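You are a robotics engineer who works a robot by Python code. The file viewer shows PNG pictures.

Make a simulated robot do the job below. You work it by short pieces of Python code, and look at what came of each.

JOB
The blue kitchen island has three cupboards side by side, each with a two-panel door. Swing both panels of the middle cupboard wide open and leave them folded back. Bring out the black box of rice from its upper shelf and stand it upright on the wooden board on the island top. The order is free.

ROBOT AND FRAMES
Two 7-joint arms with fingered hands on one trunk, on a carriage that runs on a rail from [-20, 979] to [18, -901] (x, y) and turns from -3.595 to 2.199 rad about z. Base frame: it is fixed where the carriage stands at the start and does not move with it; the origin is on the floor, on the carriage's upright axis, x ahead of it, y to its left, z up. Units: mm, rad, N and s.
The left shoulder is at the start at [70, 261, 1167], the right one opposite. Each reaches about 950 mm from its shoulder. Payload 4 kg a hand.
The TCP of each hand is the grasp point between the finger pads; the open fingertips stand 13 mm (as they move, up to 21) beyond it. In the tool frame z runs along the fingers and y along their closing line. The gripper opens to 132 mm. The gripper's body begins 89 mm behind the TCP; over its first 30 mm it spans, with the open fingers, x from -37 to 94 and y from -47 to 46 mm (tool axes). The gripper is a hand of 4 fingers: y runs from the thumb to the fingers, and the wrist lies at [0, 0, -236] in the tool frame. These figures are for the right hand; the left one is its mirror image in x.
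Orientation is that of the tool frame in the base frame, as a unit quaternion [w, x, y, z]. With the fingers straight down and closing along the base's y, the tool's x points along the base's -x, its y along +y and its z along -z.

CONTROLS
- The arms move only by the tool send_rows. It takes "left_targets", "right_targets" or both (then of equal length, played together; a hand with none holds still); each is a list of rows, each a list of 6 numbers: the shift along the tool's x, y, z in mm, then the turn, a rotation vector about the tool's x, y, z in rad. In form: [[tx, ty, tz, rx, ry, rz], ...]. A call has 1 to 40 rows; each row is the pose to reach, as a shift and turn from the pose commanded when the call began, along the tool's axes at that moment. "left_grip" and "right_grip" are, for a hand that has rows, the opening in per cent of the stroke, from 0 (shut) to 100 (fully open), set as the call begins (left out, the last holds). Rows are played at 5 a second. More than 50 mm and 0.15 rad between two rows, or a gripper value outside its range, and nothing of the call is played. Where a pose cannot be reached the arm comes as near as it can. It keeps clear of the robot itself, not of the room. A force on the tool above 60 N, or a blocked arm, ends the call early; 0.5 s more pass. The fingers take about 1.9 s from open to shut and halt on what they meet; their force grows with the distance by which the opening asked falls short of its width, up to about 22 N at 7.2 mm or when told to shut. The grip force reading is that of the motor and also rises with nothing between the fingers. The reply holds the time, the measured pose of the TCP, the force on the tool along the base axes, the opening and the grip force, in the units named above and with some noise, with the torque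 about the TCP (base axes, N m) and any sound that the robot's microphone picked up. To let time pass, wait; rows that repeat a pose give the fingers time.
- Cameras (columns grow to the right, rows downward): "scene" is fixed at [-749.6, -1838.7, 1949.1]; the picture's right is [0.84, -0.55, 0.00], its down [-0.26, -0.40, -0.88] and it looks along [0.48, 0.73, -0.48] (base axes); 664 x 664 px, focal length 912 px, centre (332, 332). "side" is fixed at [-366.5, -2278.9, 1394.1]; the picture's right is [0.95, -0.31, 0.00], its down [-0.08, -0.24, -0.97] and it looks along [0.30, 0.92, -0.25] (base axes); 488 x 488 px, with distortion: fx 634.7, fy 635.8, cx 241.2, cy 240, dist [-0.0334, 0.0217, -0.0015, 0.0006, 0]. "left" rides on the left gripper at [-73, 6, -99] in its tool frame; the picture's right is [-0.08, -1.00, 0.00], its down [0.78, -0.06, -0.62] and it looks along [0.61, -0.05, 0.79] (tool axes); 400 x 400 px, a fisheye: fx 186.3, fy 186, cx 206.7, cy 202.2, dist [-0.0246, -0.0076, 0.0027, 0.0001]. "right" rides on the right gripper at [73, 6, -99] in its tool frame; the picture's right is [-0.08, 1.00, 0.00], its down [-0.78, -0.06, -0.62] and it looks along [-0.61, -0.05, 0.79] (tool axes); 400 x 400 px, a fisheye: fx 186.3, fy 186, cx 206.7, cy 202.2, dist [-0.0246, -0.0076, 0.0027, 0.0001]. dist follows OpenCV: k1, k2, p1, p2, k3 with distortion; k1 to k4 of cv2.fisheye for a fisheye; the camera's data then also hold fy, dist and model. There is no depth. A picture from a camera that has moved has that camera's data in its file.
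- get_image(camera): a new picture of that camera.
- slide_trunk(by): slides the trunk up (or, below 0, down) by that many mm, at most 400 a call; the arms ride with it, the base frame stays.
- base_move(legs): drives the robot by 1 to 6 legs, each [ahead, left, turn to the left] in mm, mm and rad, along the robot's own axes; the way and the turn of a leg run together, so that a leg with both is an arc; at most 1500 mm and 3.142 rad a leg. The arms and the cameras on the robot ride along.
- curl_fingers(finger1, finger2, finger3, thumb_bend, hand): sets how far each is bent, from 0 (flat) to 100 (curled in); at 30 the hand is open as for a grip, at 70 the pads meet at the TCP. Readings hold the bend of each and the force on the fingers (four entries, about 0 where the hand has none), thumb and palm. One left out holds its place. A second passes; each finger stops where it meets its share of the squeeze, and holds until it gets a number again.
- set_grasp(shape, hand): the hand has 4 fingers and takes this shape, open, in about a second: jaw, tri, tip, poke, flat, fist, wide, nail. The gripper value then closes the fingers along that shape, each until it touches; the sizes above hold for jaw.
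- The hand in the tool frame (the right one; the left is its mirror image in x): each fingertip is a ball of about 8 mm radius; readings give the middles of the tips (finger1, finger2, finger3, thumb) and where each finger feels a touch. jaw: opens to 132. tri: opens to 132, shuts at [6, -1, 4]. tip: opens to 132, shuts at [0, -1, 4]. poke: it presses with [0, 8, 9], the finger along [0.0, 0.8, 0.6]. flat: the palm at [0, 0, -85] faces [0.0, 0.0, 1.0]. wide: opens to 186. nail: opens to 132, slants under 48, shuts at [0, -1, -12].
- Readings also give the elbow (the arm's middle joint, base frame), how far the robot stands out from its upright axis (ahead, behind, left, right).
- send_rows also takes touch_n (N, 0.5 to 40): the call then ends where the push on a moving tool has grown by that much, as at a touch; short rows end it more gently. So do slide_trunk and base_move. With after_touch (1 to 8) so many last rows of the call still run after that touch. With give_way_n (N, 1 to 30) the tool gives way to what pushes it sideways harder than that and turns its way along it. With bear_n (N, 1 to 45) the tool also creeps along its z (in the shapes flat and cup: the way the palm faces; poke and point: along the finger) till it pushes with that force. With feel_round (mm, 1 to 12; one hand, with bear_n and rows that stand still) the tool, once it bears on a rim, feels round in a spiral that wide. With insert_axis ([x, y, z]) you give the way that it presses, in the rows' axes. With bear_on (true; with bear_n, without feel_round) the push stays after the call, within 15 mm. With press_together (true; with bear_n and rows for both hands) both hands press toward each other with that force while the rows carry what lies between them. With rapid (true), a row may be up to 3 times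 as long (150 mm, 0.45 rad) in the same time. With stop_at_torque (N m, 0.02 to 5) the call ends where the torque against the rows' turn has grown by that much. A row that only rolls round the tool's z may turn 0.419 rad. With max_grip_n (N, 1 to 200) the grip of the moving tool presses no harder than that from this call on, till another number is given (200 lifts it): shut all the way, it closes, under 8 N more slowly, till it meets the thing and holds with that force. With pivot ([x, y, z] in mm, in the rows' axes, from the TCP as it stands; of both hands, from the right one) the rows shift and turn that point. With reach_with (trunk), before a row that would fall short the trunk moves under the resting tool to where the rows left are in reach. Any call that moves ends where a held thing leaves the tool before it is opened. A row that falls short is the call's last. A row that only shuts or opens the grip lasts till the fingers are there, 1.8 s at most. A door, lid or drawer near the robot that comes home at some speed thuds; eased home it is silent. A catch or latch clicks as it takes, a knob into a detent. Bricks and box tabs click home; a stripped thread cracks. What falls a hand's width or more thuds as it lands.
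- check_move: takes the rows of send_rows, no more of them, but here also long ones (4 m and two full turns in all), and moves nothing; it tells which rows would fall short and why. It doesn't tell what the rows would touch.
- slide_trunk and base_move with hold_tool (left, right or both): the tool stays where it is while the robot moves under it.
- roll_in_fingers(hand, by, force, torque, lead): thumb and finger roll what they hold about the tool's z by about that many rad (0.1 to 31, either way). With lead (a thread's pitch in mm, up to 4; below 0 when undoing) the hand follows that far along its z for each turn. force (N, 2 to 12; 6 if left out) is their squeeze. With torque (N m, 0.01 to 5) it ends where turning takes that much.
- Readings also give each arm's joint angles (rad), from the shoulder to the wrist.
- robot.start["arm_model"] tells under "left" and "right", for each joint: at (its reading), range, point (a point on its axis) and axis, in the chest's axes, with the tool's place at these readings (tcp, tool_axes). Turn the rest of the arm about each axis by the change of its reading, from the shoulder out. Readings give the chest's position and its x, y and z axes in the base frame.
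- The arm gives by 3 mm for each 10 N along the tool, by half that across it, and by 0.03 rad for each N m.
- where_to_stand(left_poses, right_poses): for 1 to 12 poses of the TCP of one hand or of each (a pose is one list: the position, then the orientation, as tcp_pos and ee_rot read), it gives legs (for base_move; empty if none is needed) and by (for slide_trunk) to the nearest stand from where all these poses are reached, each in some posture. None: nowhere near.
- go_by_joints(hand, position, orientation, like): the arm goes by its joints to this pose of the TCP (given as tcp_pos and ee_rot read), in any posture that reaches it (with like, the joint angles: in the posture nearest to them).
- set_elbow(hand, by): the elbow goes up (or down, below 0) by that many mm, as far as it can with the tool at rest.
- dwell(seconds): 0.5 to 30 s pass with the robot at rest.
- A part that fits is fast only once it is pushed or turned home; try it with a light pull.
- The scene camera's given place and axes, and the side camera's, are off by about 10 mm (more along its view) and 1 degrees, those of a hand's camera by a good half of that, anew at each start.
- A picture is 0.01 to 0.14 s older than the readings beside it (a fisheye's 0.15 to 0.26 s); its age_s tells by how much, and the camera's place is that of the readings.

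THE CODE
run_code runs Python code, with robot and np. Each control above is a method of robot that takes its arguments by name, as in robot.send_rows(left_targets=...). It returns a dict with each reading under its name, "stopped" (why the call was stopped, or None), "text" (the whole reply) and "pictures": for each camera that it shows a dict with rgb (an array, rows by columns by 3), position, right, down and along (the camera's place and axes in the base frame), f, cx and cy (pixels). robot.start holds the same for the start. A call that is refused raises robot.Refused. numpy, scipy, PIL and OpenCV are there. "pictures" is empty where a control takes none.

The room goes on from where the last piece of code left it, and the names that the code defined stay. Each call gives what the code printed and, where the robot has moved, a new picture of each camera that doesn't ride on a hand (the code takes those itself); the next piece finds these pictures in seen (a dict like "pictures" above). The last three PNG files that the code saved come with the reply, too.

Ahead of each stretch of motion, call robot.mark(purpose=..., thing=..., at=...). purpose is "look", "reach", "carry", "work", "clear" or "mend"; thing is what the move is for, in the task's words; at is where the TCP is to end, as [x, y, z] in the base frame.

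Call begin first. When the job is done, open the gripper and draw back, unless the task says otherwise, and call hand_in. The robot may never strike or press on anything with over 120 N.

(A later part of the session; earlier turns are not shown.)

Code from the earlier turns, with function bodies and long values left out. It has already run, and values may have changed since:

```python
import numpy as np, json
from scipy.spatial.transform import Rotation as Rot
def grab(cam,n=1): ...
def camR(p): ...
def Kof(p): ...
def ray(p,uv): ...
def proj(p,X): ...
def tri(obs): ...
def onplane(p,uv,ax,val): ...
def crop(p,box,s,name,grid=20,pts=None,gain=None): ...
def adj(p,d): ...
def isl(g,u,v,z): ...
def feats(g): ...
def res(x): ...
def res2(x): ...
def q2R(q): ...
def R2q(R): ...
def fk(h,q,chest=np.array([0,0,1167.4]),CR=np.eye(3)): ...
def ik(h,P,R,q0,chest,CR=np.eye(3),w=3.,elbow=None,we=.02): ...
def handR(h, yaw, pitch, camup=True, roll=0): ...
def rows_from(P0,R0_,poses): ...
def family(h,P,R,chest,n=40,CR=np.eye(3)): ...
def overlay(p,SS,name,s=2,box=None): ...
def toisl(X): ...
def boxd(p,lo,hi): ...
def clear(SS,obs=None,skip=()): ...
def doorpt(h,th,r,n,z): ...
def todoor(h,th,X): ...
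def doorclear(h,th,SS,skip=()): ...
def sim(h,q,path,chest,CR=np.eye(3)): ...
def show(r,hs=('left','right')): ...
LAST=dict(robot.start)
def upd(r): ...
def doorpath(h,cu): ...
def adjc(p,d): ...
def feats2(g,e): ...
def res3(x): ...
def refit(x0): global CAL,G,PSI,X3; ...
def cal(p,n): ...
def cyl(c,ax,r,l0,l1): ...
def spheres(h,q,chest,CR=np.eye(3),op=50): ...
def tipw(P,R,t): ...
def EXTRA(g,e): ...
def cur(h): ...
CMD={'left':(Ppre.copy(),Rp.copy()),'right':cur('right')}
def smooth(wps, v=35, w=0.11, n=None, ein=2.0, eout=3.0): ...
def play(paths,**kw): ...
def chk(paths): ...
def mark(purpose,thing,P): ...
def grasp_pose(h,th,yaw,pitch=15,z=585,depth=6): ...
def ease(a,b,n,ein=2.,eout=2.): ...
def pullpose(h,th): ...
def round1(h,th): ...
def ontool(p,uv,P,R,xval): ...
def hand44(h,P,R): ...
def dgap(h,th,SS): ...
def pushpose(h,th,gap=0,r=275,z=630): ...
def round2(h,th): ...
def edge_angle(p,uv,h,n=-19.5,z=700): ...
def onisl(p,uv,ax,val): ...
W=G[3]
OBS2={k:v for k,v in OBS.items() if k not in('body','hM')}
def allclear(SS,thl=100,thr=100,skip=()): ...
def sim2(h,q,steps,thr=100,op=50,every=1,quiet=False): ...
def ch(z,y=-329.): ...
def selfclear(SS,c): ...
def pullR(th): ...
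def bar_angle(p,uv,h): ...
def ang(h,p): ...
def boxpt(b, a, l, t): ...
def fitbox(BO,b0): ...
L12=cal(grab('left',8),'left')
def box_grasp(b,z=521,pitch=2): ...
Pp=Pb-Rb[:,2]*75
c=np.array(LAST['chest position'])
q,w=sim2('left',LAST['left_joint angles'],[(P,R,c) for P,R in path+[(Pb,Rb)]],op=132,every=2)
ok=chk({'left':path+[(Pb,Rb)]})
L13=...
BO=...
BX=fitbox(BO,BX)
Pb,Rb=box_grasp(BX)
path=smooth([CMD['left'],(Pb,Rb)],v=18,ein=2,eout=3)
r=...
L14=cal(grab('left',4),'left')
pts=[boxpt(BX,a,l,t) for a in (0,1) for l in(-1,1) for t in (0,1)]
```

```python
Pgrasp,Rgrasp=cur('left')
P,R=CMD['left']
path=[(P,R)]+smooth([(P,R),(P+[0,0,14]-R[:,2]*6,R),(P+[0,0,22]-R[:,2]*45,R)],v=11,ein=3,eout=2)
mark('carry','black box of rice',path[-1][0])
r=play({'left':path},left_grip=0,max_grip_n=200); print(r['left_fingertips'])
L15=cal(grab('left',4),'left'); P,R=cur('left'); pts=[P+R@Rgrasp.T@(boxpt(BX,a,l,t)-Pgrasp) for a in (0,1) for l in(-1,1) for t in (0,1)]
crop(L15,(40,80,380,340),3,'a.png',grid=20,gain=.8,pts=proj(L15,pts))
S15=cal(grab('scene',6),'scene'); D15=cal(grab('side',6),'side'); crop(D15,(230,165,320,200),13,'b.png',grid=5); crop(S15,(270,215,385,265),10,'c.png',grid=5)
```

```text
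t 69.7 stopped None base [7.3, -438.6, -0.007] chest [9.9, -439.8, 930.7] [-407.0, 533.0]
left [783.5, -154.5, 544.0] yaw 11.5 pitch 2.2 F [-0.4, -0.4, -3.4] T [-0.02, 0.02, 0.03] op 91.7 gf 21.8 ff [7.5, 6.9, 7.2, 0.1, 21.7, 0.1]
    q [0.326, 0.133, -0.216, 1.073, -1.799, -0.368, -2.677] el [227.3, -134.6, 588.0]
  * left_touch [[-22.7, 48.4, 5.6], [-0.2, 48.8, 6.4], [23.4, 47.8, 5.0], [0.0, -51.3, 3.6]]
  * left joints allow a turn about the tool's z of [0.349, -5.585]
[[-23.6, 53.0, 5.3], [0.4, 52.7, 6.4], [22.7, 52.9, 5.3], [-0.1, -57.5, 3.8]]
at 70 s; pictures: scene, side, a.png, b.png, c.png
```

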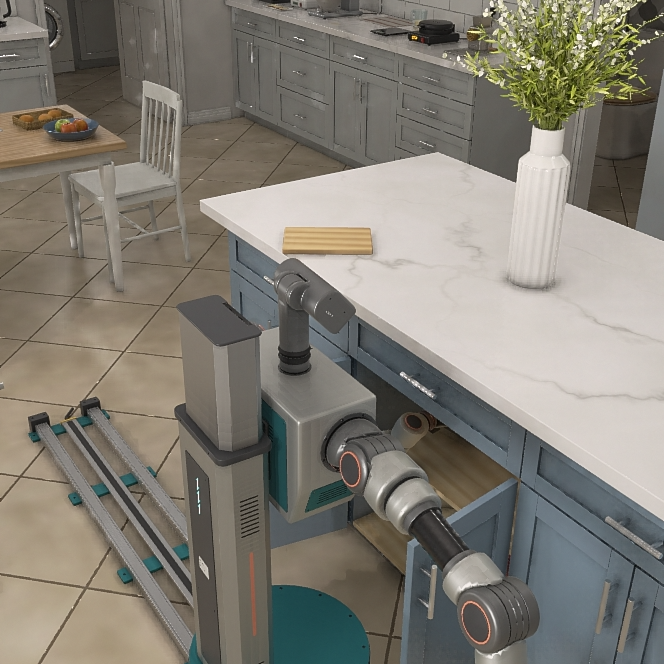

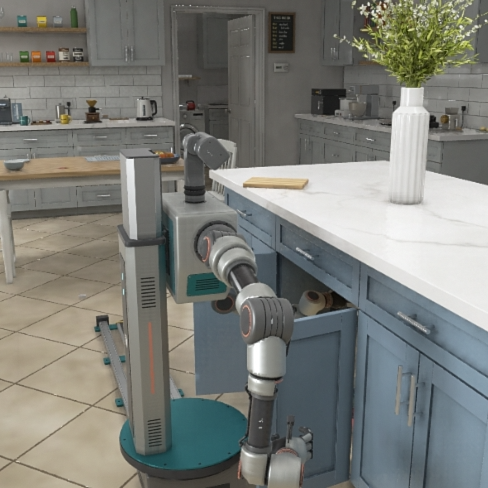

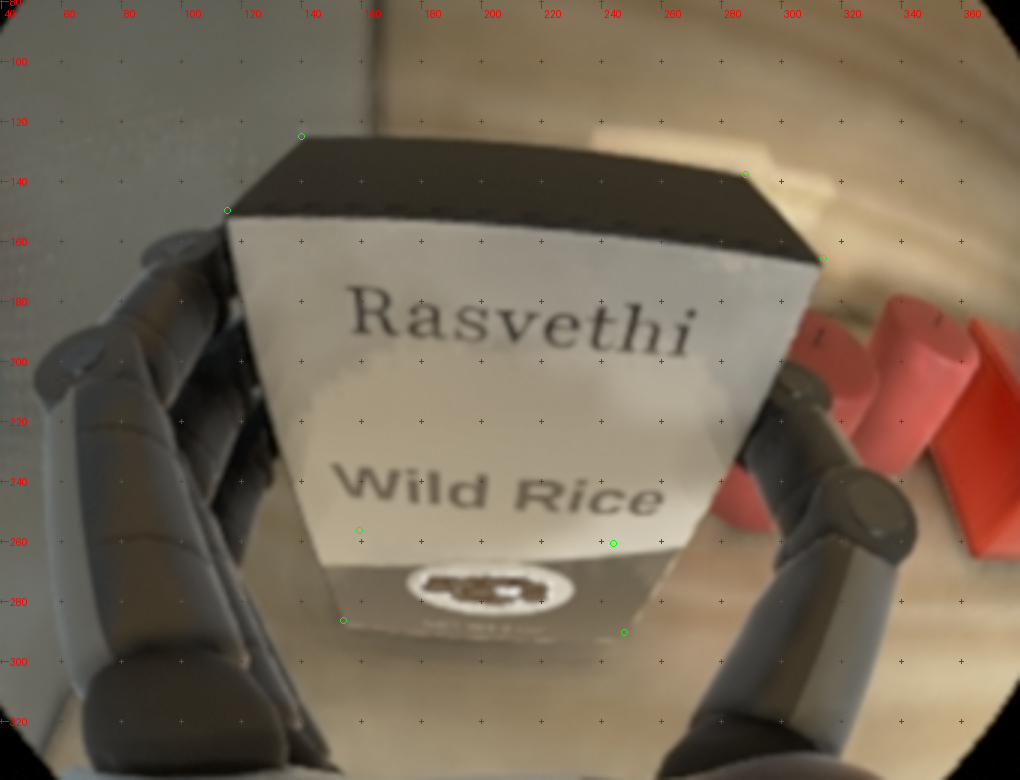

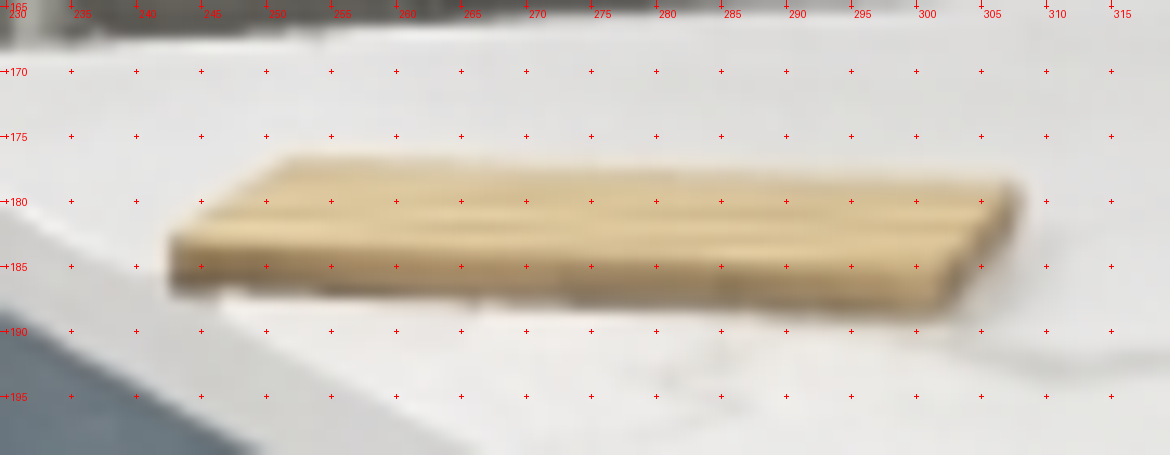

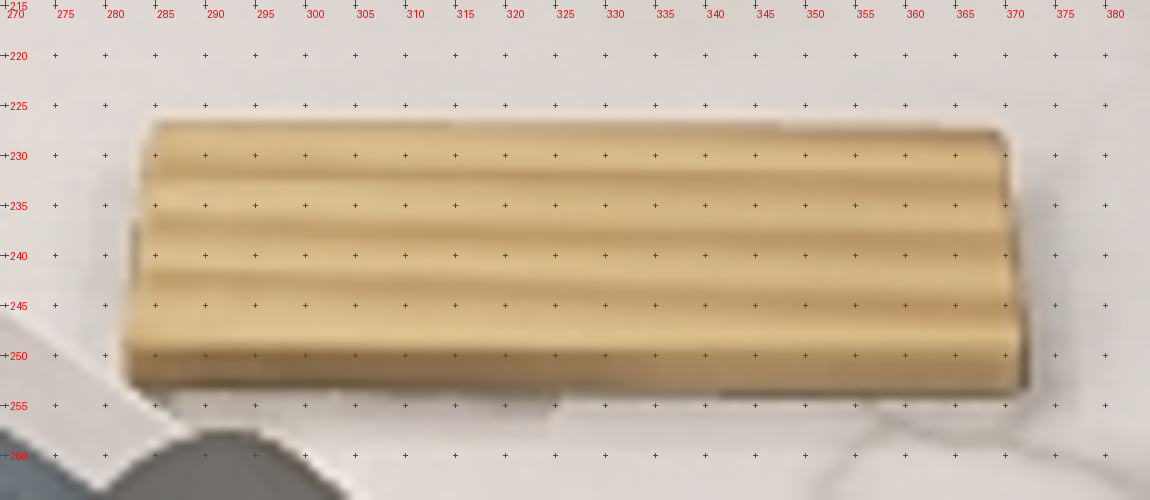

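```python
cs_=[((284.5,226.5),(251.3,176.5)),((370,227.3),(307.5,178.7)),((372,248.8),(302.3,185)),((281.7,249),(242.5,182.8))]
for a,b in cs_: print(tri([(S15,a),(D15,b)]),onplane(S15,a,2,940).round())
BC=np.mean([onplane(S15,a,2,940) for a,b in cs_],0); print('board centre',BC)
BOXT=[Rgrasp.T@(boxpt(BX,a,l,t)-Pgrasp) for a in (0,1) for l in(-1,1) for t in (0,1)]
def boxclear(P,R): return allclear([('box',P+R@b,0) for b in BOXT],thr=98)
c=np.array(LAST['chest position']); P,R=CMD['left']
Pout=np.array([378,-205,542.]); Rout=handR('left',12,2)
out=smooth([(P,R),(np.array([600,-185,541.]),handR('left',11.5,1.5)),(Pout,Rout)],v=32,ein=3,eout=4); print(len(out),min(boxclear(*p) for p in out))
q,w=sim2('left',LAST['left_joint angles'],[(P,R,c) for P,R in out],op=98,every=3,thr=98); print(w); chk({'left':out})
print([(allclear(spheres('left',q,c+[0,0,d],op=98),thr=98),boxclear(Pout+[0,0,d],Rout)) for d in (100,250,350,420,525)])
c2=c+[0,0,525]; Pup=Pout+[0,0,525]
for yaw in (45,57):
    Rpl=Rot.from_euler('z',yaw-11.35,degrees=True).as_matrix()@Rgrasp
    over=smooth([(Pup,Rout),(np.array([440,-30,1085.]),handR('left',26,2)),(np.array([540,190,1090.]),handR('left',yaw-5,2)),(np.array([BC[0],BC[1],1070.]),Rpl)],v=35)
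    q2,w=sim2('left',q,[(P,R,c2) for P,R in over+[(np.array([BC[0],BC[1],1048.]),Rpl)]],op=98,every=3,thr=98); print(w,min(boxclear(*p) for p in over))
```

```text
(array([520.329, 407.586, 941.112]), [1.2608420514559027, 1.260842051455814]) [524. 412. 940.]
(array([735.209, 266.473, 942.643]), [2.0265357624630433, 2.0265357624630465]) [743. 274. 940.]
(array([655.3  , 138.46 , 938.453]), [0.20654030811584306, 0.20654030811577093]) [653. 135. 940.]
(array([434.636, 272.785, 937.289]), [0.8187315508556202, 0.8187315508553474]) [430. 266. 940.]
board centre [587.322 271.853 940.   ]
17 (22, 'box', 'shelf')
930 [ 777. -158.  544.] [ 0.31  0.13 -0.22  1.1  -1.8  -0.37 -2.69] m 0.31 e 0.0 el [ 222. -139.  587.] (41, 'fore', 'shelf') (41, 'fore', 'shelf')
930 [ 703. -170.  543.] [ 0.1   0.09 -0.17  1.35 -1.75 -0.36 -2.84] m 0.17 e 0.0 el [ 146. -152.  564.] (47, 'cam', 'ceil') (81, 'fore', 'shelf')
930 [ 616. -183.  541.] [-0.13  0.08 -0.19  1.59 -1.75 -0.4  -2.87] m 0.13 e 0.0 el [  61. -154.  558.] (49, 'cam', 'ceil') (129, 'wrist', 'ceil')
930 [ 528. -193.  541.] [-0.35  0.12 -0.23  1.77 -1.81 -0.48 -2.82] m 0.18 e 0.0 el [ -19. -141.  572.] (74, 'cam', 'ceil') (161, 'elbow2', 'doorL')
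930 [ 440. -200.  541.] [-0.56  0.19 -0.29  1.91 -1.91 -0.59 -2.72] m 0.28 e 0.0 el [ -91. -117.  604.] (124, 'finger', 'doorL') (179, 'fore', 'doorL')
930 [ 382. -205.  542.] [-0.7   0.25 -0.34  1.96 -1.98 -0.69 -2.64] m 0.36 e 0.0 el [-131.  -98.  632.] (137, 'finger', 'doorL') (194, 'fore', 'doorL')
930 [ 378. -205.  542.] [-0.71  0.25 -0.34  1.97 -1.99 -0.7  -2.64] m 0.37 e 0.0 el [-133.  -97.  635.] (138, 'finger', 'doorL') (195, 'fore', 'doorL')
(41, 'fore', 'shelf')
every row is in reach
[((104, 'thumb', 'ceil'), (89, 'box', 'ceil')), ((48, 'thumb', 'dh'), (55, 'box', 'dh')), ((41, 'thumb', 'top'), (39, 'box', 'top')), ((56, 'thumb', 'top'), (42, 'box', 'top')), ((134, 'finger', 'top'), (53, 'box', 'top'))]
1455 [ 382. -193. 1068.] [-0.7   0.25 -0.32  1.97 -1.97 -0.69 -2.64] m 0.36 e 0.0 el [-132.  -95. 1160.] (133, 'finger', 'top') (273, 'fore', 'top')
1455 [ 413. -103. 1077.] [-0.67  0.26 -0.15  1.98 -1.8  -0.65 -2.69] m 0.31 e 0.0 el [-119.  -87. 1152.] (131, 'finger', 'top') (239, 'fore', 'top')
1455 [ 448.  -10. 1087.] [-0.57  0.27  0.01  1.93 -1.61 -0.59 -2.79] m 0.21 e 0.0 el [ -89.  -79. 1137.] (135, 'finger', 'top') (199, 'fore', 'top')
1455 [ 486.   82. 1095.] [-0.44  0.32  0.12  1.82 -1.42 -0.56 -2.88] m 0.12 e 0.0 el [ -42.  -57. 1124.] (132, 'block', 'top') (156, 'fore', 'top')
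1455 [ 530.  171. 1093.] [-0.27  0.4   0.18  1.61 -1.34 -0.54 -2.88] m 0.12 e 0.0 el [  18.  -28. 1119.] (112, 'block', 'top') (112, 'fore', 'top')
1455 [ 575.  252. 1076.] [-0.07  0.49  0.18  1.29 -1.41 -0.51 -2.72] m 0.28 e 0.0 el [  87.    1. 1128.] (71, 'fore', 'top') (71, 'fore', 'top')
1455 [ 587.  272. 1048.] [-0.    0.54  0.11  1.12 -1.54 -0.53 -2.52] m 0.48 e 0.0 el [ 111.   15. 1137.] (49, 'fore', 'top') (49, 'fore', 'top')
(49, 'fore', 'top') (41, 'box', 'top')
1455 [ 382. -193. 1068.] [-0.7   0.25 -0.32  1.97 -1.97 -0.69 -2.64] m 0.36 e 0.0 el [-132.  -95. 1160.] (133, 'finger', 'top') (273, 'fore', 'top')
1455 [ 413. -103. 1077.] [-0.67  0.27 -0.15  1.98 -1.8  -0.64 -2.68] m 0.32 e 0.0 el [-119.  -82. 1154.] (131, 'finger', 'top') (240, 'fore', 'top')
1455 [ 448.  -10. 1087.] [-0.57  0.26  0.    1.93 -1.61 -0.6  -2.8 ] m 0.2 e 0.0 el [ -88.  -82. 1136.] (135, 'finger', 'top') (198, 'fore', 'top')
1455 [ 486.   82. 1095.] [-0.39  0.28  0.08  1.81 -1.39 -0.69 -2.97] m 0.03 e 0.0 el [ -27.  -75. 1113.] (127, 'block', 'top') (141, 'fore', 'top')
1455 [ 530.  171. 1093.] [-0.19  0.41  0.04  1.59 -1.24 -0.85 -2.97] m 0.03 e 0.0 el [  47.  -27. 1115.] (90, 'fore', 'top') (90, 'fore', 'top')
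1455 [ 575.  252. 1076.] [ 0.02  0.48  0.04  1.26 -1.26 -0.81 -2.85] m 0.15 e 0.0 el [ 119.   -7. 1126.] (55, 'fore', 'top') (55, 'fore', 'top')
1455 [ 587.  272. 1048.] [ 0.1   0.5  -0.    1.07 -1.34 -0.79 -2.7 ] m 0.3 e 0.0 el [ 144.   -1. 1133.] (31, 'fore', 'top') (31, 'fore', 'top')
(31, 'fore', 'top') (41, 'box', 'top')
at 70 s; pictures: scene, side
```

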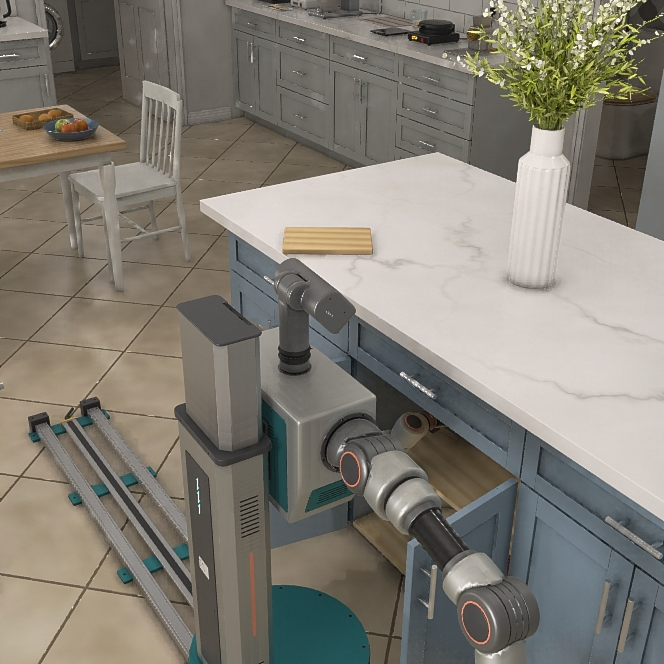

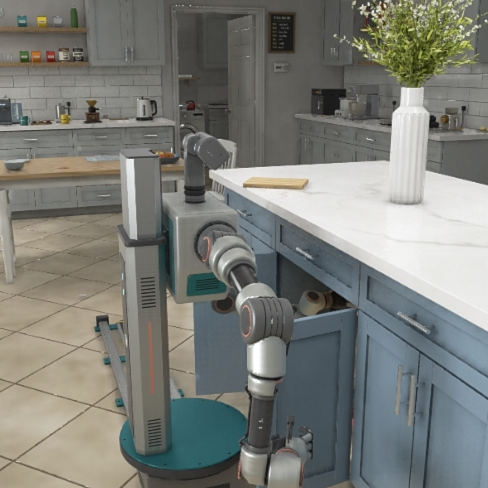

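```python
mark('carry','black box of rice',Pout)
r=play({'left':out})
P,R=cur('left')
if r['stopped'] is None and np.linalg.norm(P-Pout)<6 and r['left_opening']>85:
    L16=cal(grab('left',4),'left'); crop(L16,(0,0,400,400),2,'a.png',grid=None,gain=.8)
    up=min(525,r['trunk travel left (down, up)'][1]-5)
    mark('carry','black box of rice',Pout+[0,0,up])
    r=upd(robot.slide_trunk(by=400)); show(r,['left'])
    if r['stopped'] is None:
        r=upd(robot.slide_trunk(by=float(up-400))); show(r)
    CMD['left']=cur('left'); CMD['right']=cur('right')
    L17=cal(grab('left',4),'left'); crop(L17,(0,0,400,400),2,'b.png',grid=20,gain=.8)
```

```text
t 73.6 stopped None base [7.2, -438.6, -0.007] chest [9.8, -439.9, 930.7] [-407.0, 533.0]
left [378.3, -205.1, 541.6] yaw 12.2 pitch 2.0 F [0.9, 0.4, -2.9] T [0.02, 0.0, -0.02] op 90.9 gf 21.7 ff [7.1, 6.5, 6.7, 0.0, 20.4, 0.0]
    q [-0.709, 0.241, -0.335, 1.965, -1.993, -0.702, -2.632] el [-133.5, -98.4, 632.1]
  * left_touch [[-22.7, 47.2, 4.9], [-0.2, 47.1, 5.6], [22.6, 46.9, 5.5], [-0.2, -50.5, 3.2]]
  * left joints allow a turn about the tool's z of [1.047, -5.76]
t 78.8 stopped None base [7.3, -438.6, -0.007] chest [8.9, -439.2, 1327.9] [-807.0, 133.0]
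left [378.9, -203.9, 940.2] yaw 12.3 pitch 2.0 F [-0.2, -0.5, -3.5] T [0.0, 0.01, 0.02] op 90.8 gf 22.5 ff [7.1, 6.4, 6.7, 0.1, 20.3, 0.1]
    q [-0.71, 0.239, -0.332, 1.969, -1.995, -0.698, -2.634] el [-133.8, -98.0, 1032.3]
  * left_touch [[-23.2, 46.6, 5.0], [-0.2, 47.2, 6.4], [22.6, 47.0, 5.0], [0.2, -51.1, 2.5]]
t 80.8 stopped None base [7.3, -438.6, -0.007] chest [8.8, -438.9, 1454.9] [-932.0, 8.0]
left [378.3, -203.9, 1066.7] yaw 12.3 pitch 2.0 F [0.2, 0.2, -2.7] T [0.02, 0.03, 0.0] op 90.9 gf 22.0 ff [7.1, 6.7, 6.8, 0.0, 20.2, 0.1]
    q [-0.71, 0.241, -0.335, 1.967, -1.995, -0.702, -2.634] el [-133.6, -99.4, 1158.0]
right [175.0, -943.0, 1012.0] yaw 66.3 pitch 13.4 F [-1.4, 0.2, -0.6] T [-0.02, -0.02, 0.0] op 48.0 gf 0.0 ff [0.0, 0.0, 0.0, 0.1, 0.0, 0.0]
    q [-0.208, 1.499, -1.489, 1.417, 0.421, 1.463, 1.482] el [68.0, -1068.1, 1396.6]
  * left_touch [[-23.2, 46.7, 4.4], [0.0, 46.5, 4.9], [23.1, 46.3, 4.6], [0.0, -51.6, 2.7]]
at 81 s; pictures: scene, side, a.png, b.png
```

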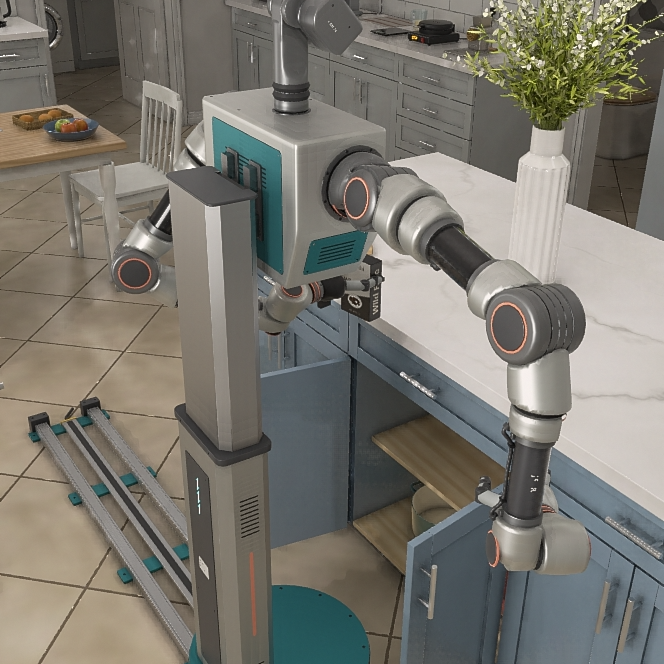

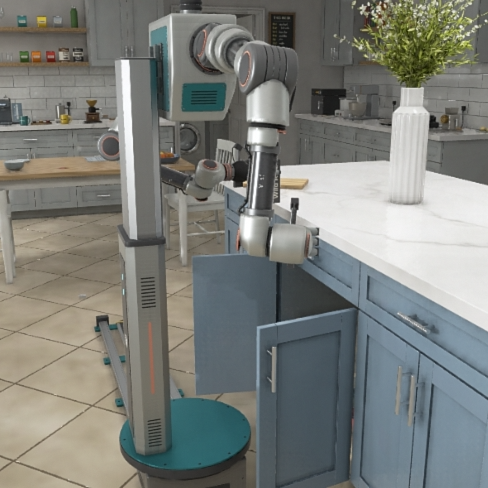

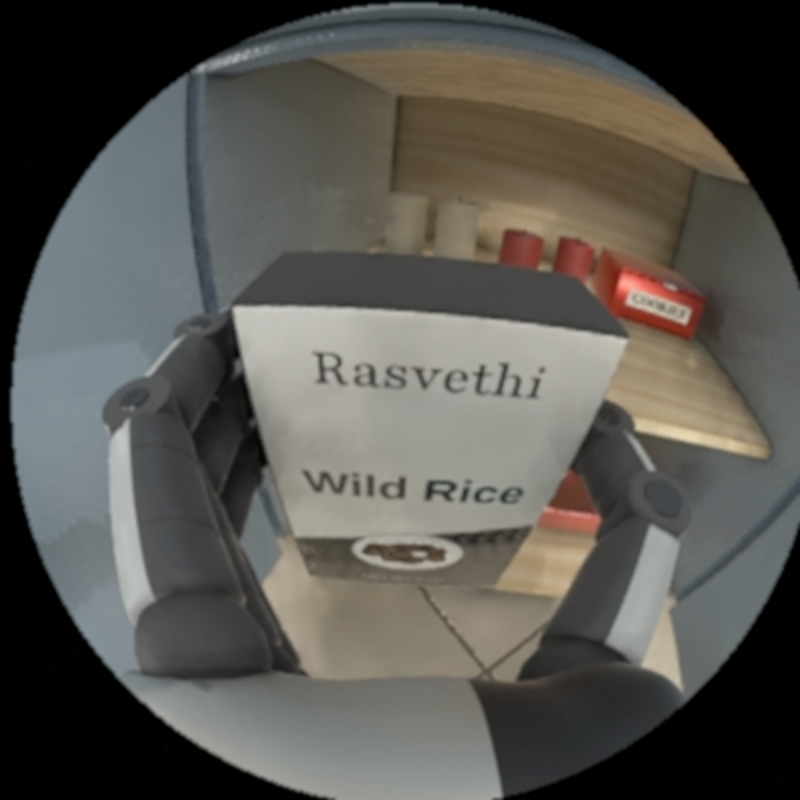

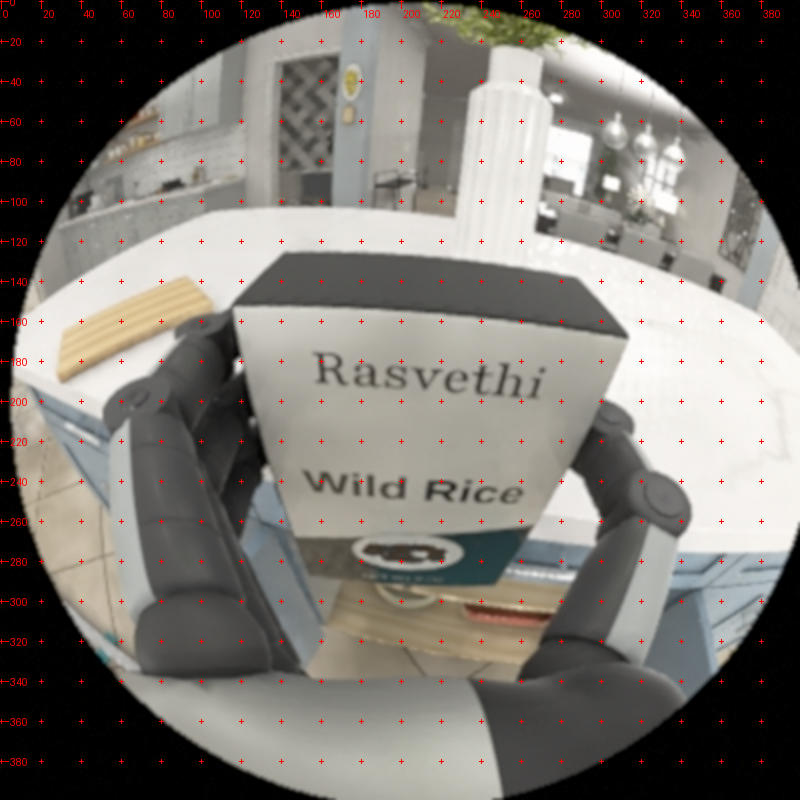

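```python
for (a,b),l in zip(cs_,[(31,164),(93,137.5),(106,150),(28.5,186)]): print(tri([(S15,a),(D15,b),(L17,l)]))
c2=np.array(LAST['chest position'])
Rpl=Rot.from_euler('z',43-11.35,degrees=True).as_matrix()@Rgrasp
dz=Pgrasp[2]-BX[5]; print('tcp above base',dz)
Ppl=np.array([BC[0]-1,BC[1]-1,940+dz])
over=smooth([CMD['left'],(np.array([440,-30,1083.]),handR('left',25,2)),(np.array([540,190,1086.]),handR('left',39,2)),(Ppl+[-4,-6,28],Rpl),(Ppl+[0,0,13],Rpl)],v=33,ein=3,eout=6)
q2,w=sim2('left',LAST['left_joint angles'],[(P,R,c2) for P,R in over],op=98,every=4,thr=98); print(w,len(over),[round(p[0][2]) for p in over])
if chk({'left':over}) and w[0]>25:
    mark('carry','black box of rice',Ppl)
    r=play({'left':over})
    L18=cal(grab('left',4),'left'); crop(L18,(0,0,400,400),2,'a.png',grid=20,gain=1.2,pts=proj(L18,[onplane(S15,a,2,940) for a,b in cs_]))
```

```text
(array([523.826, 411.162, 940.766]), [0.6892488012316307, 3.377710923891708, 3.950112945787247])
(array([737.284, 271.363, 940.909]), [2.8237486563010608, 1.5546458168192376, 1.2932856053164512])
(array([655.427, 138.677, 938.457]), [0.27620931110924135, 0.15204765941994863, 0.14950342442823342])
(array([439.931, 280.602, 935.273]), [2.738709641471279, 2.3055033595104795, 3.8100270224674464])
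tcp above base 107.78095915036442
1454 [ 381. -196. 1068.] [-0.7   0.24 -0.32  1.97 -1.98 -0.69 -2.64] m 0.36 e 0.0 el [-134.  -98. 1158.] (133, 'finger', 'top') (274, 'fore', 'top')
1454 [ 418.  -90. 1080.] [-0.66  0.26 -0.12  1.98 -1.78 -0.62 -2.7 ] m 0.3 e 0.0 el [-117.  -85. 1150.] (132, 'finger', 'top') (235, 'fore', 'top')
1454 [ 461.   22. 1082.] [-0.53  0.3   0.05  1.88 -1.58 -0.57 -2.77] m 0.23 e 0.0 el [ -75.  -67. 1133.] (129, 'finger', 'top') (184, 'fore', 'top')
1454 [ 511.  134. 1081.] [-0.35  0.38  0.16  1.67 -1.43 -0.53 -2.8 ] m 0.2 e 0.0 el [ -10.  -36. 1120.] (106, 'block', 'top') (127, 'fore', 'top')
1454 [ 572.  248. 1089.] [-0.1   0.48  0.2   1.36 -1.36 -0.48 -2.8 ] m 0.2 e 0.0 el [  78.    1. 1127.] (83, 'fore', 'top') (83, 'fore', 'top')
1454 [ 586.  271. 1061.] [-0.03  0.54  0.14  1.17 -1.51 -0.49 -2.56] m 0.44 e 0.0 el [ 102.   19. 1138.] (61, 'fore', 'top') (61, 'fore', 'top')
(61, 'fore', 'top') 21 [1068, 1070, 1074, 1077, 1080, 1082, 1083, 1083, 1082, 1081, 1080, 1080, 1081, 1083, 1087, 1091, 1089, 1081, 1072, 1064, 1061]
every row is in reach
t 85.3 stopped None base [7.3, -438.6, -0.007] chest [8.9, -438.5, 1454.9] [-932.0, 8.0]
left [587.9, 272.1, 1060.2] yaw 42.7 pitch 2.4 F [0.6, -0.4, -2.9] T [0.01, -0.01, -0.02] op 90.1 gf 21.9 ff [6.9, 6.3, 6.4, 0.1, 19.6, 0.1]
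    q [-0.031, 0.534, 0.164, 1.175, -1.525, -0.469, -2.562] el [99.8, 17.5, 1135.7]
  * left_touch [[-22.7, 46.7, 4.9], [-0.3, 47.1, 5.2], [23.8, 47.5, 5.7], [0.1, -52.0, 3.0]]
  * left joints allow a turn about the tool's z of [0.349, -5.585]
at 85 s; pictures: scene, side, a.png
```

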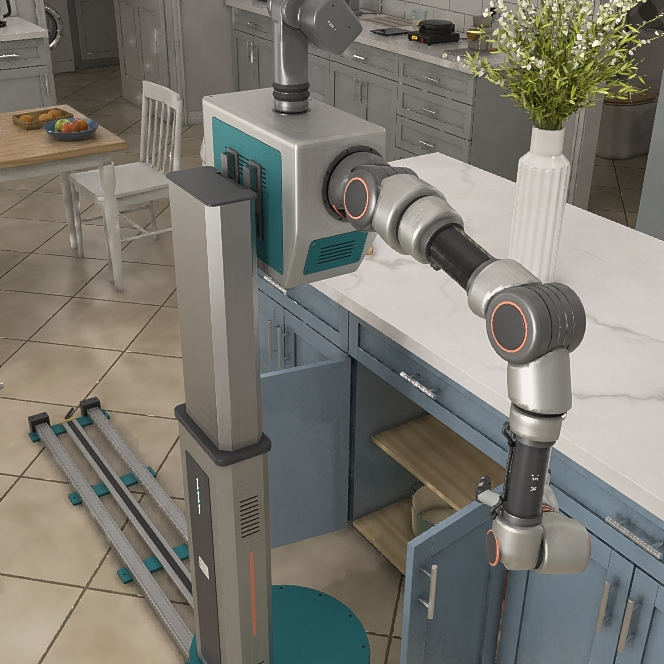

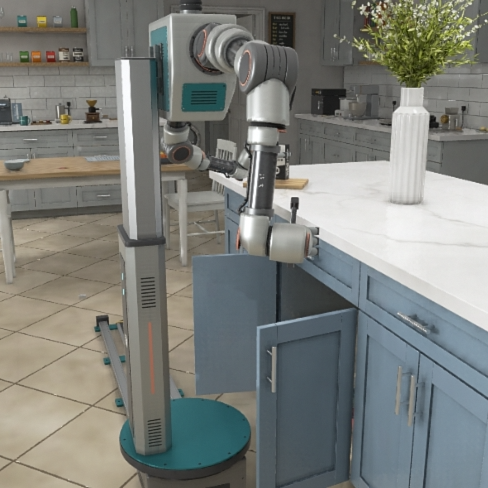

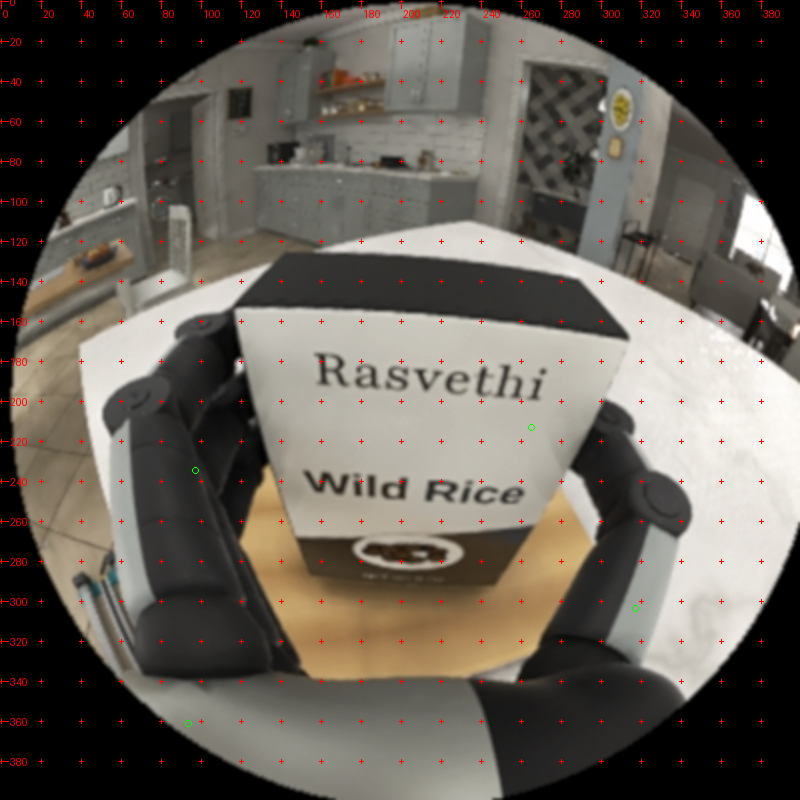

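```python
P,R=CMD['left']
path=[(P-[0,0,d],R) for d in (4,8,10.5,13,15,17,19,21,23,25)]
mark('carry','black box of rice',Ppl)
r=play({'left':path},touch_n=3.5)
L19=cal(grab('left',3),'left'); crop(L19,(60,100,360,350),3,'a.png',grid=20,gain=1.0)
```

```text
resync left off plan by [ 2.9  0.7 12.7]
t 86.9 stopped stopped in row 5 (left hand): the force on the tool changed by as much as was asked; the commanded pose now lies on the row's line, as far along as the tool got base [7.3, -438.6, -0.007] chest [8.5, -439.0, 1454.9] [-932.0, 8.0]
left [589.2, 271.6, 1048.5] yaw 42.8 pitch 2.5 F [0.4, -0.1, -0.5] T [0.02, -0.02, -0.03] op 90.5 gf 22.3 ff [6.8, 6.4, 6.4, 0.0, 19.7, 0.0]
    q [-0.024, 0.545, 0.14, 1.136, -1.567, -0.483, -2.496] el [103.5, 17.2, 1135.1]
  * left_touch [[-23.5, 46.8, 5.0], [0.5, 46.4, 5.1], [22.6, 47.3, 5.2], [0.2, -51.6, 3.3]]
  * left joints allow a turn about the tool's z of [0.524, -5.411]
  * stopped in row 5 (left hand) the force on the tool changed by as much as was asked; the commanded pose now lies on the row's line, as far along as the tool got
at 87 s; pictures: scene, side, a.png
```

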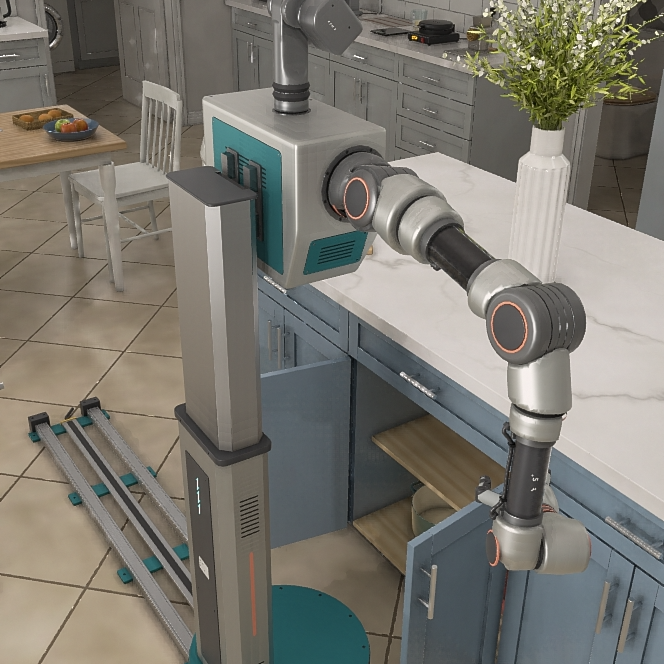

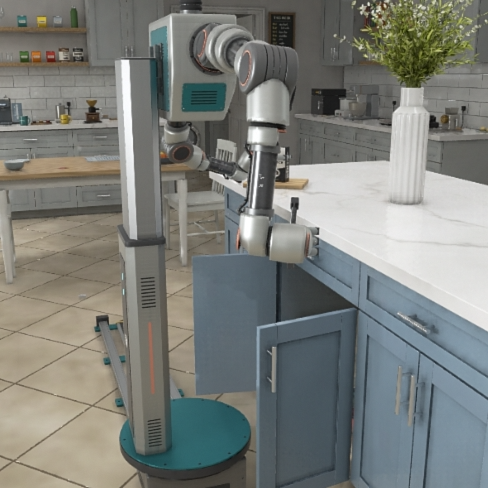

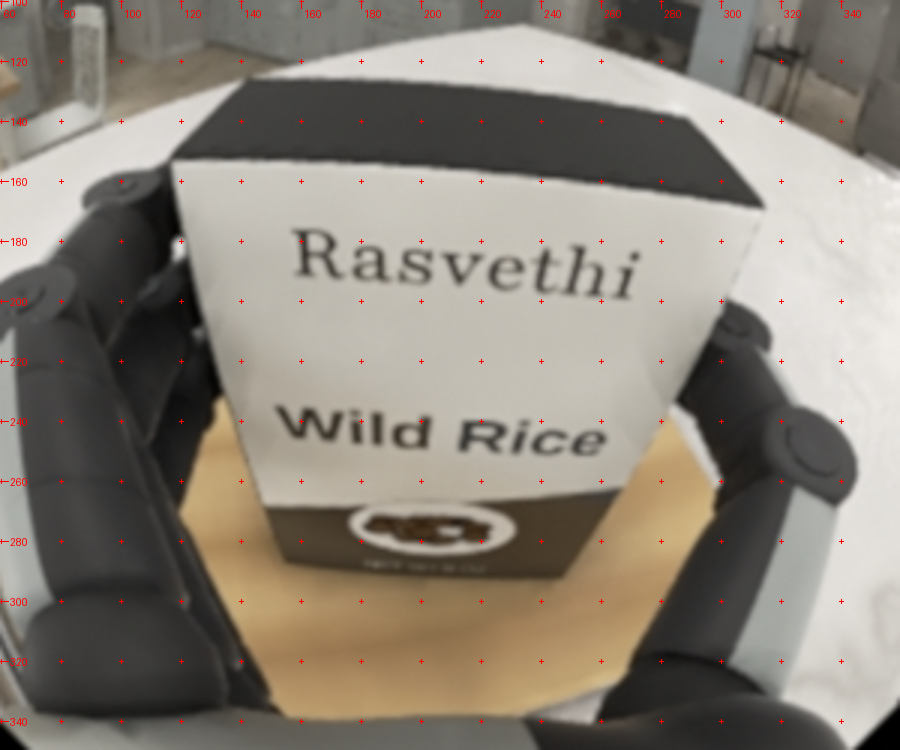

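```python
P,R=CMD['left']; zh=R[:,2].copy(); zh[2]=0; zh/=np.linalg.norm(zh)
Pend=P-zh*200+[0,-10,22]
path=[(P,R)]*3+smooth([(P,R),(P-zh*60+[0,0,4],R),(Pend,handR('left',38,2))],v=26,ein=4,eout=3)
q2,w=sim2('left',LAST['left_joint angles'],[(a,b,c2) for a,b in path],op=132,every=4,thr=98); print(w)
if chk({'left':path}):
    mark('clear','black box of rice',Pend)
    r=play({'left':path},left_grip=100)
L20=cal(grab('left',5),'left'); BP=[P+R@b for b in BOXT]
crop(L20,(60,60,360,330),3,'a.png',grid=None,pts=proj(L20,BP))
S20=cal(grab('scene',4),'scene'); D20=cal(grab('side',4),'side')
pts=[doorpt(h,100,r_,n,z) for h in ('left','right') for r_ in (333,) for n in (0,-19.5) for z in (103,700)]
crop(S20,(230,330,540,664),3,'b.png',grid=None,pts=proj(S20,pts)); crop(D20,(180,120,380,420),4,'c.png',grid=None,pts=proj(D20,pts))
```

```text
1454 [ 589.  272. 1048.] [-0.01  0.54  0.13  1.12 -1.58 -0.48 -2.49] m 0.52 e 0.0 el [ 107.   18. 1138.] (54, 'fore', 'top') (54, 'fore', 'top')
1454 [ 578.  261. 1049.] [-0.05  0.52  0.15  1.18 -1.55 -0.49 -2.53] m 0.47 e 0.0 el [  94.   12. 1133.] (59, 'fore', 'top') (59, 'fore', 'top')
1454 [ 516.  203. 1056.] [-0.26  0.42  0.2   1.48 -1.47 -0.54 -2.69] m 0.31 e 0.0 el [  20.  -22. 1120.] (79, 'block', 'top') (102, 'fore', 'top')
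1454 [ 454.  138. 1068.] [-0.48  0.35  0.2   1.72 -1.51 -0.58 -2.7 ] m 0.3 e 0.0 el [ -56.  -44. 1133.] (117, 'finger', 'top') (168, 'fore', 'top')
1454 [ 442.  126. 1070.] [-0.52  0.34  0.2   1.77 -1.53 -0.58 -2.69] m 0.31 e 0.0 el [ -69.  -48. 1137.] (122, 'finger', 'top') (181, 'fore', 'top')
(54, 'fore', 'top')
every row is in reach
t 91.5 stopped None base [7.3, -438.6, -0.007] chest [8.4, -438.9, 1454.9] [-932.0, 8.0]
left [440.5, 123.6, 1069.6] yaw 38.0 pitch 2.1 F [-0.4, 0.4, -0.9] T [0.03, 0.01, -0.02] op 132.0 gf 0.2 ff [0.0, 0.0, 0.0, 0.1, 0.0, 0.0]
    q [-0.538, 0.34, 0.195, 1.772, -1.527, -0.597, -2.693] el [-71.0, -49.1, 1136.6]
  * left joints allow a turn about the tool's z of [0.349, -5.585]
at 91 s; pictures: scene, side, a.png, b.png, c.png
```

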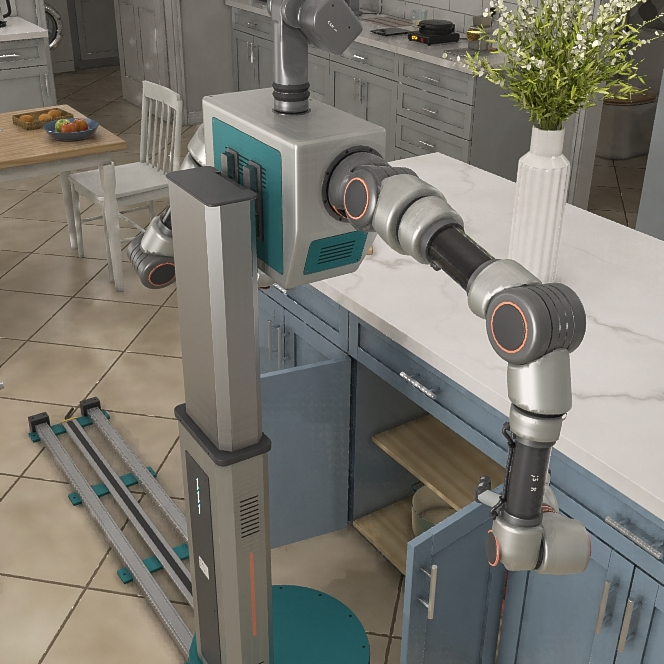

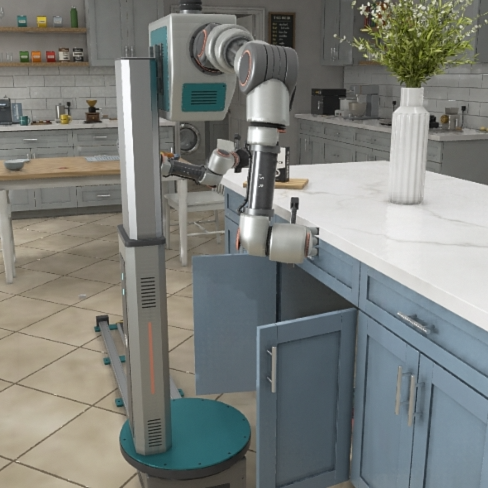

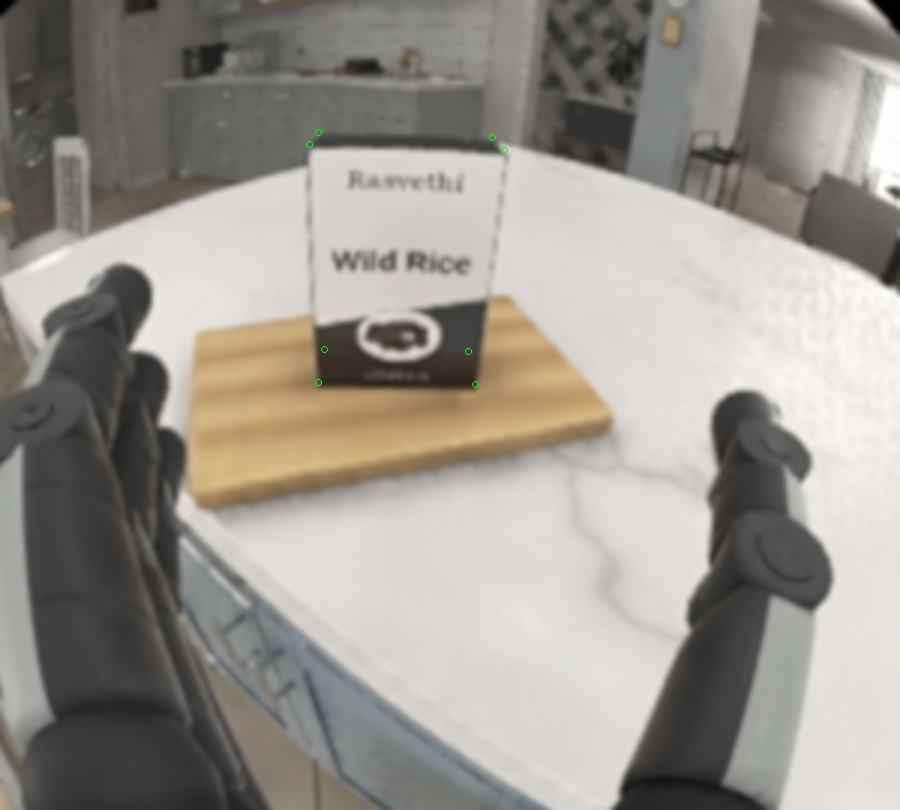

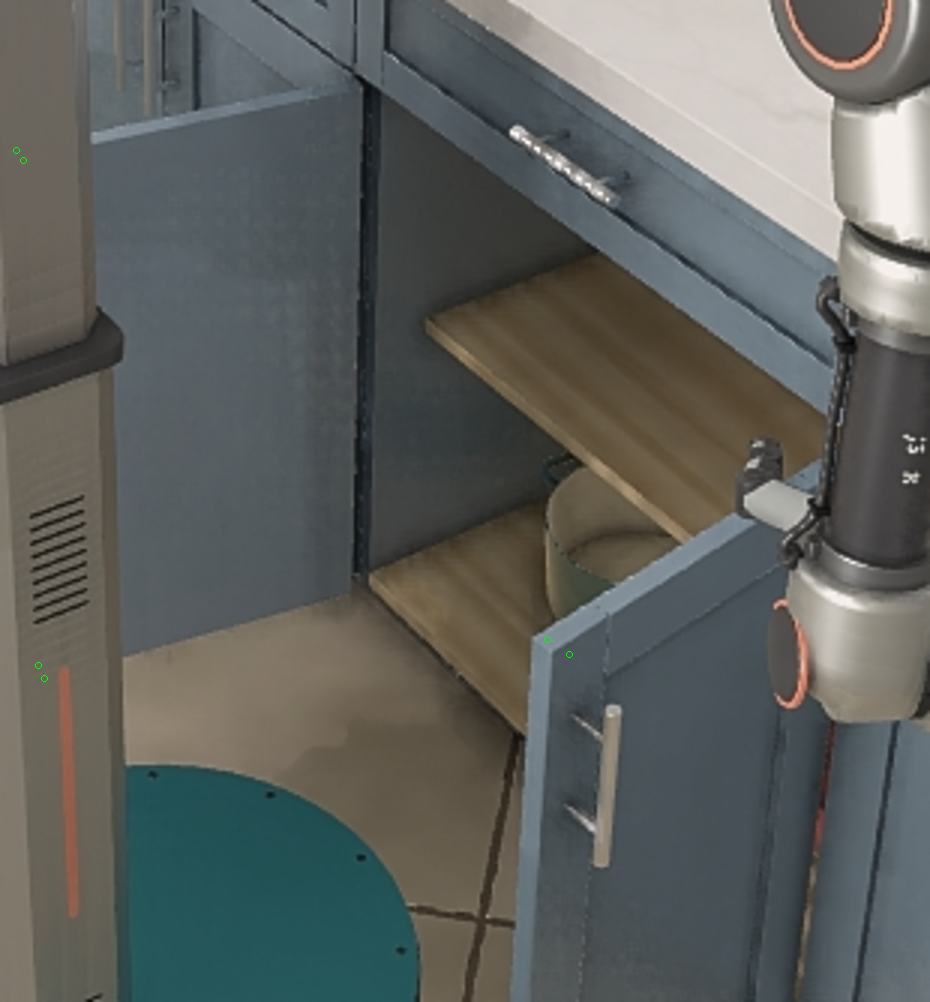

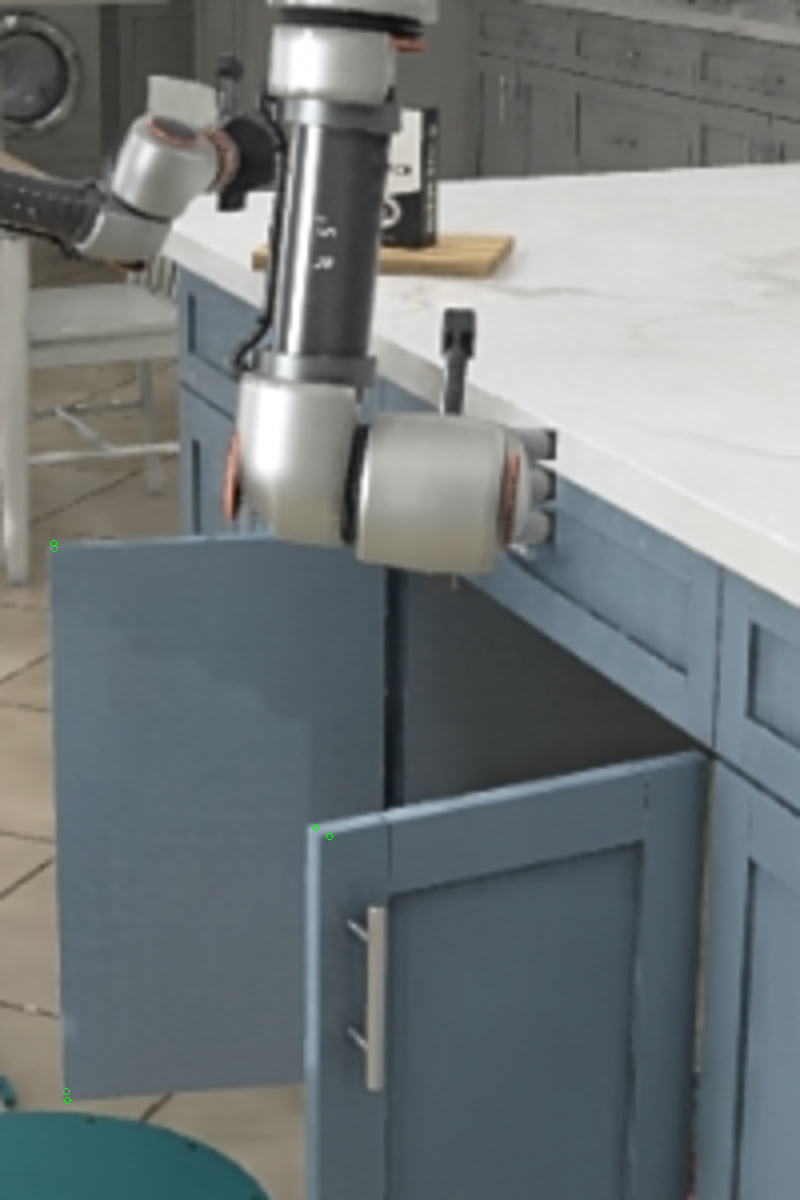

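Request:
hand_in()

```text
Handed in.
```

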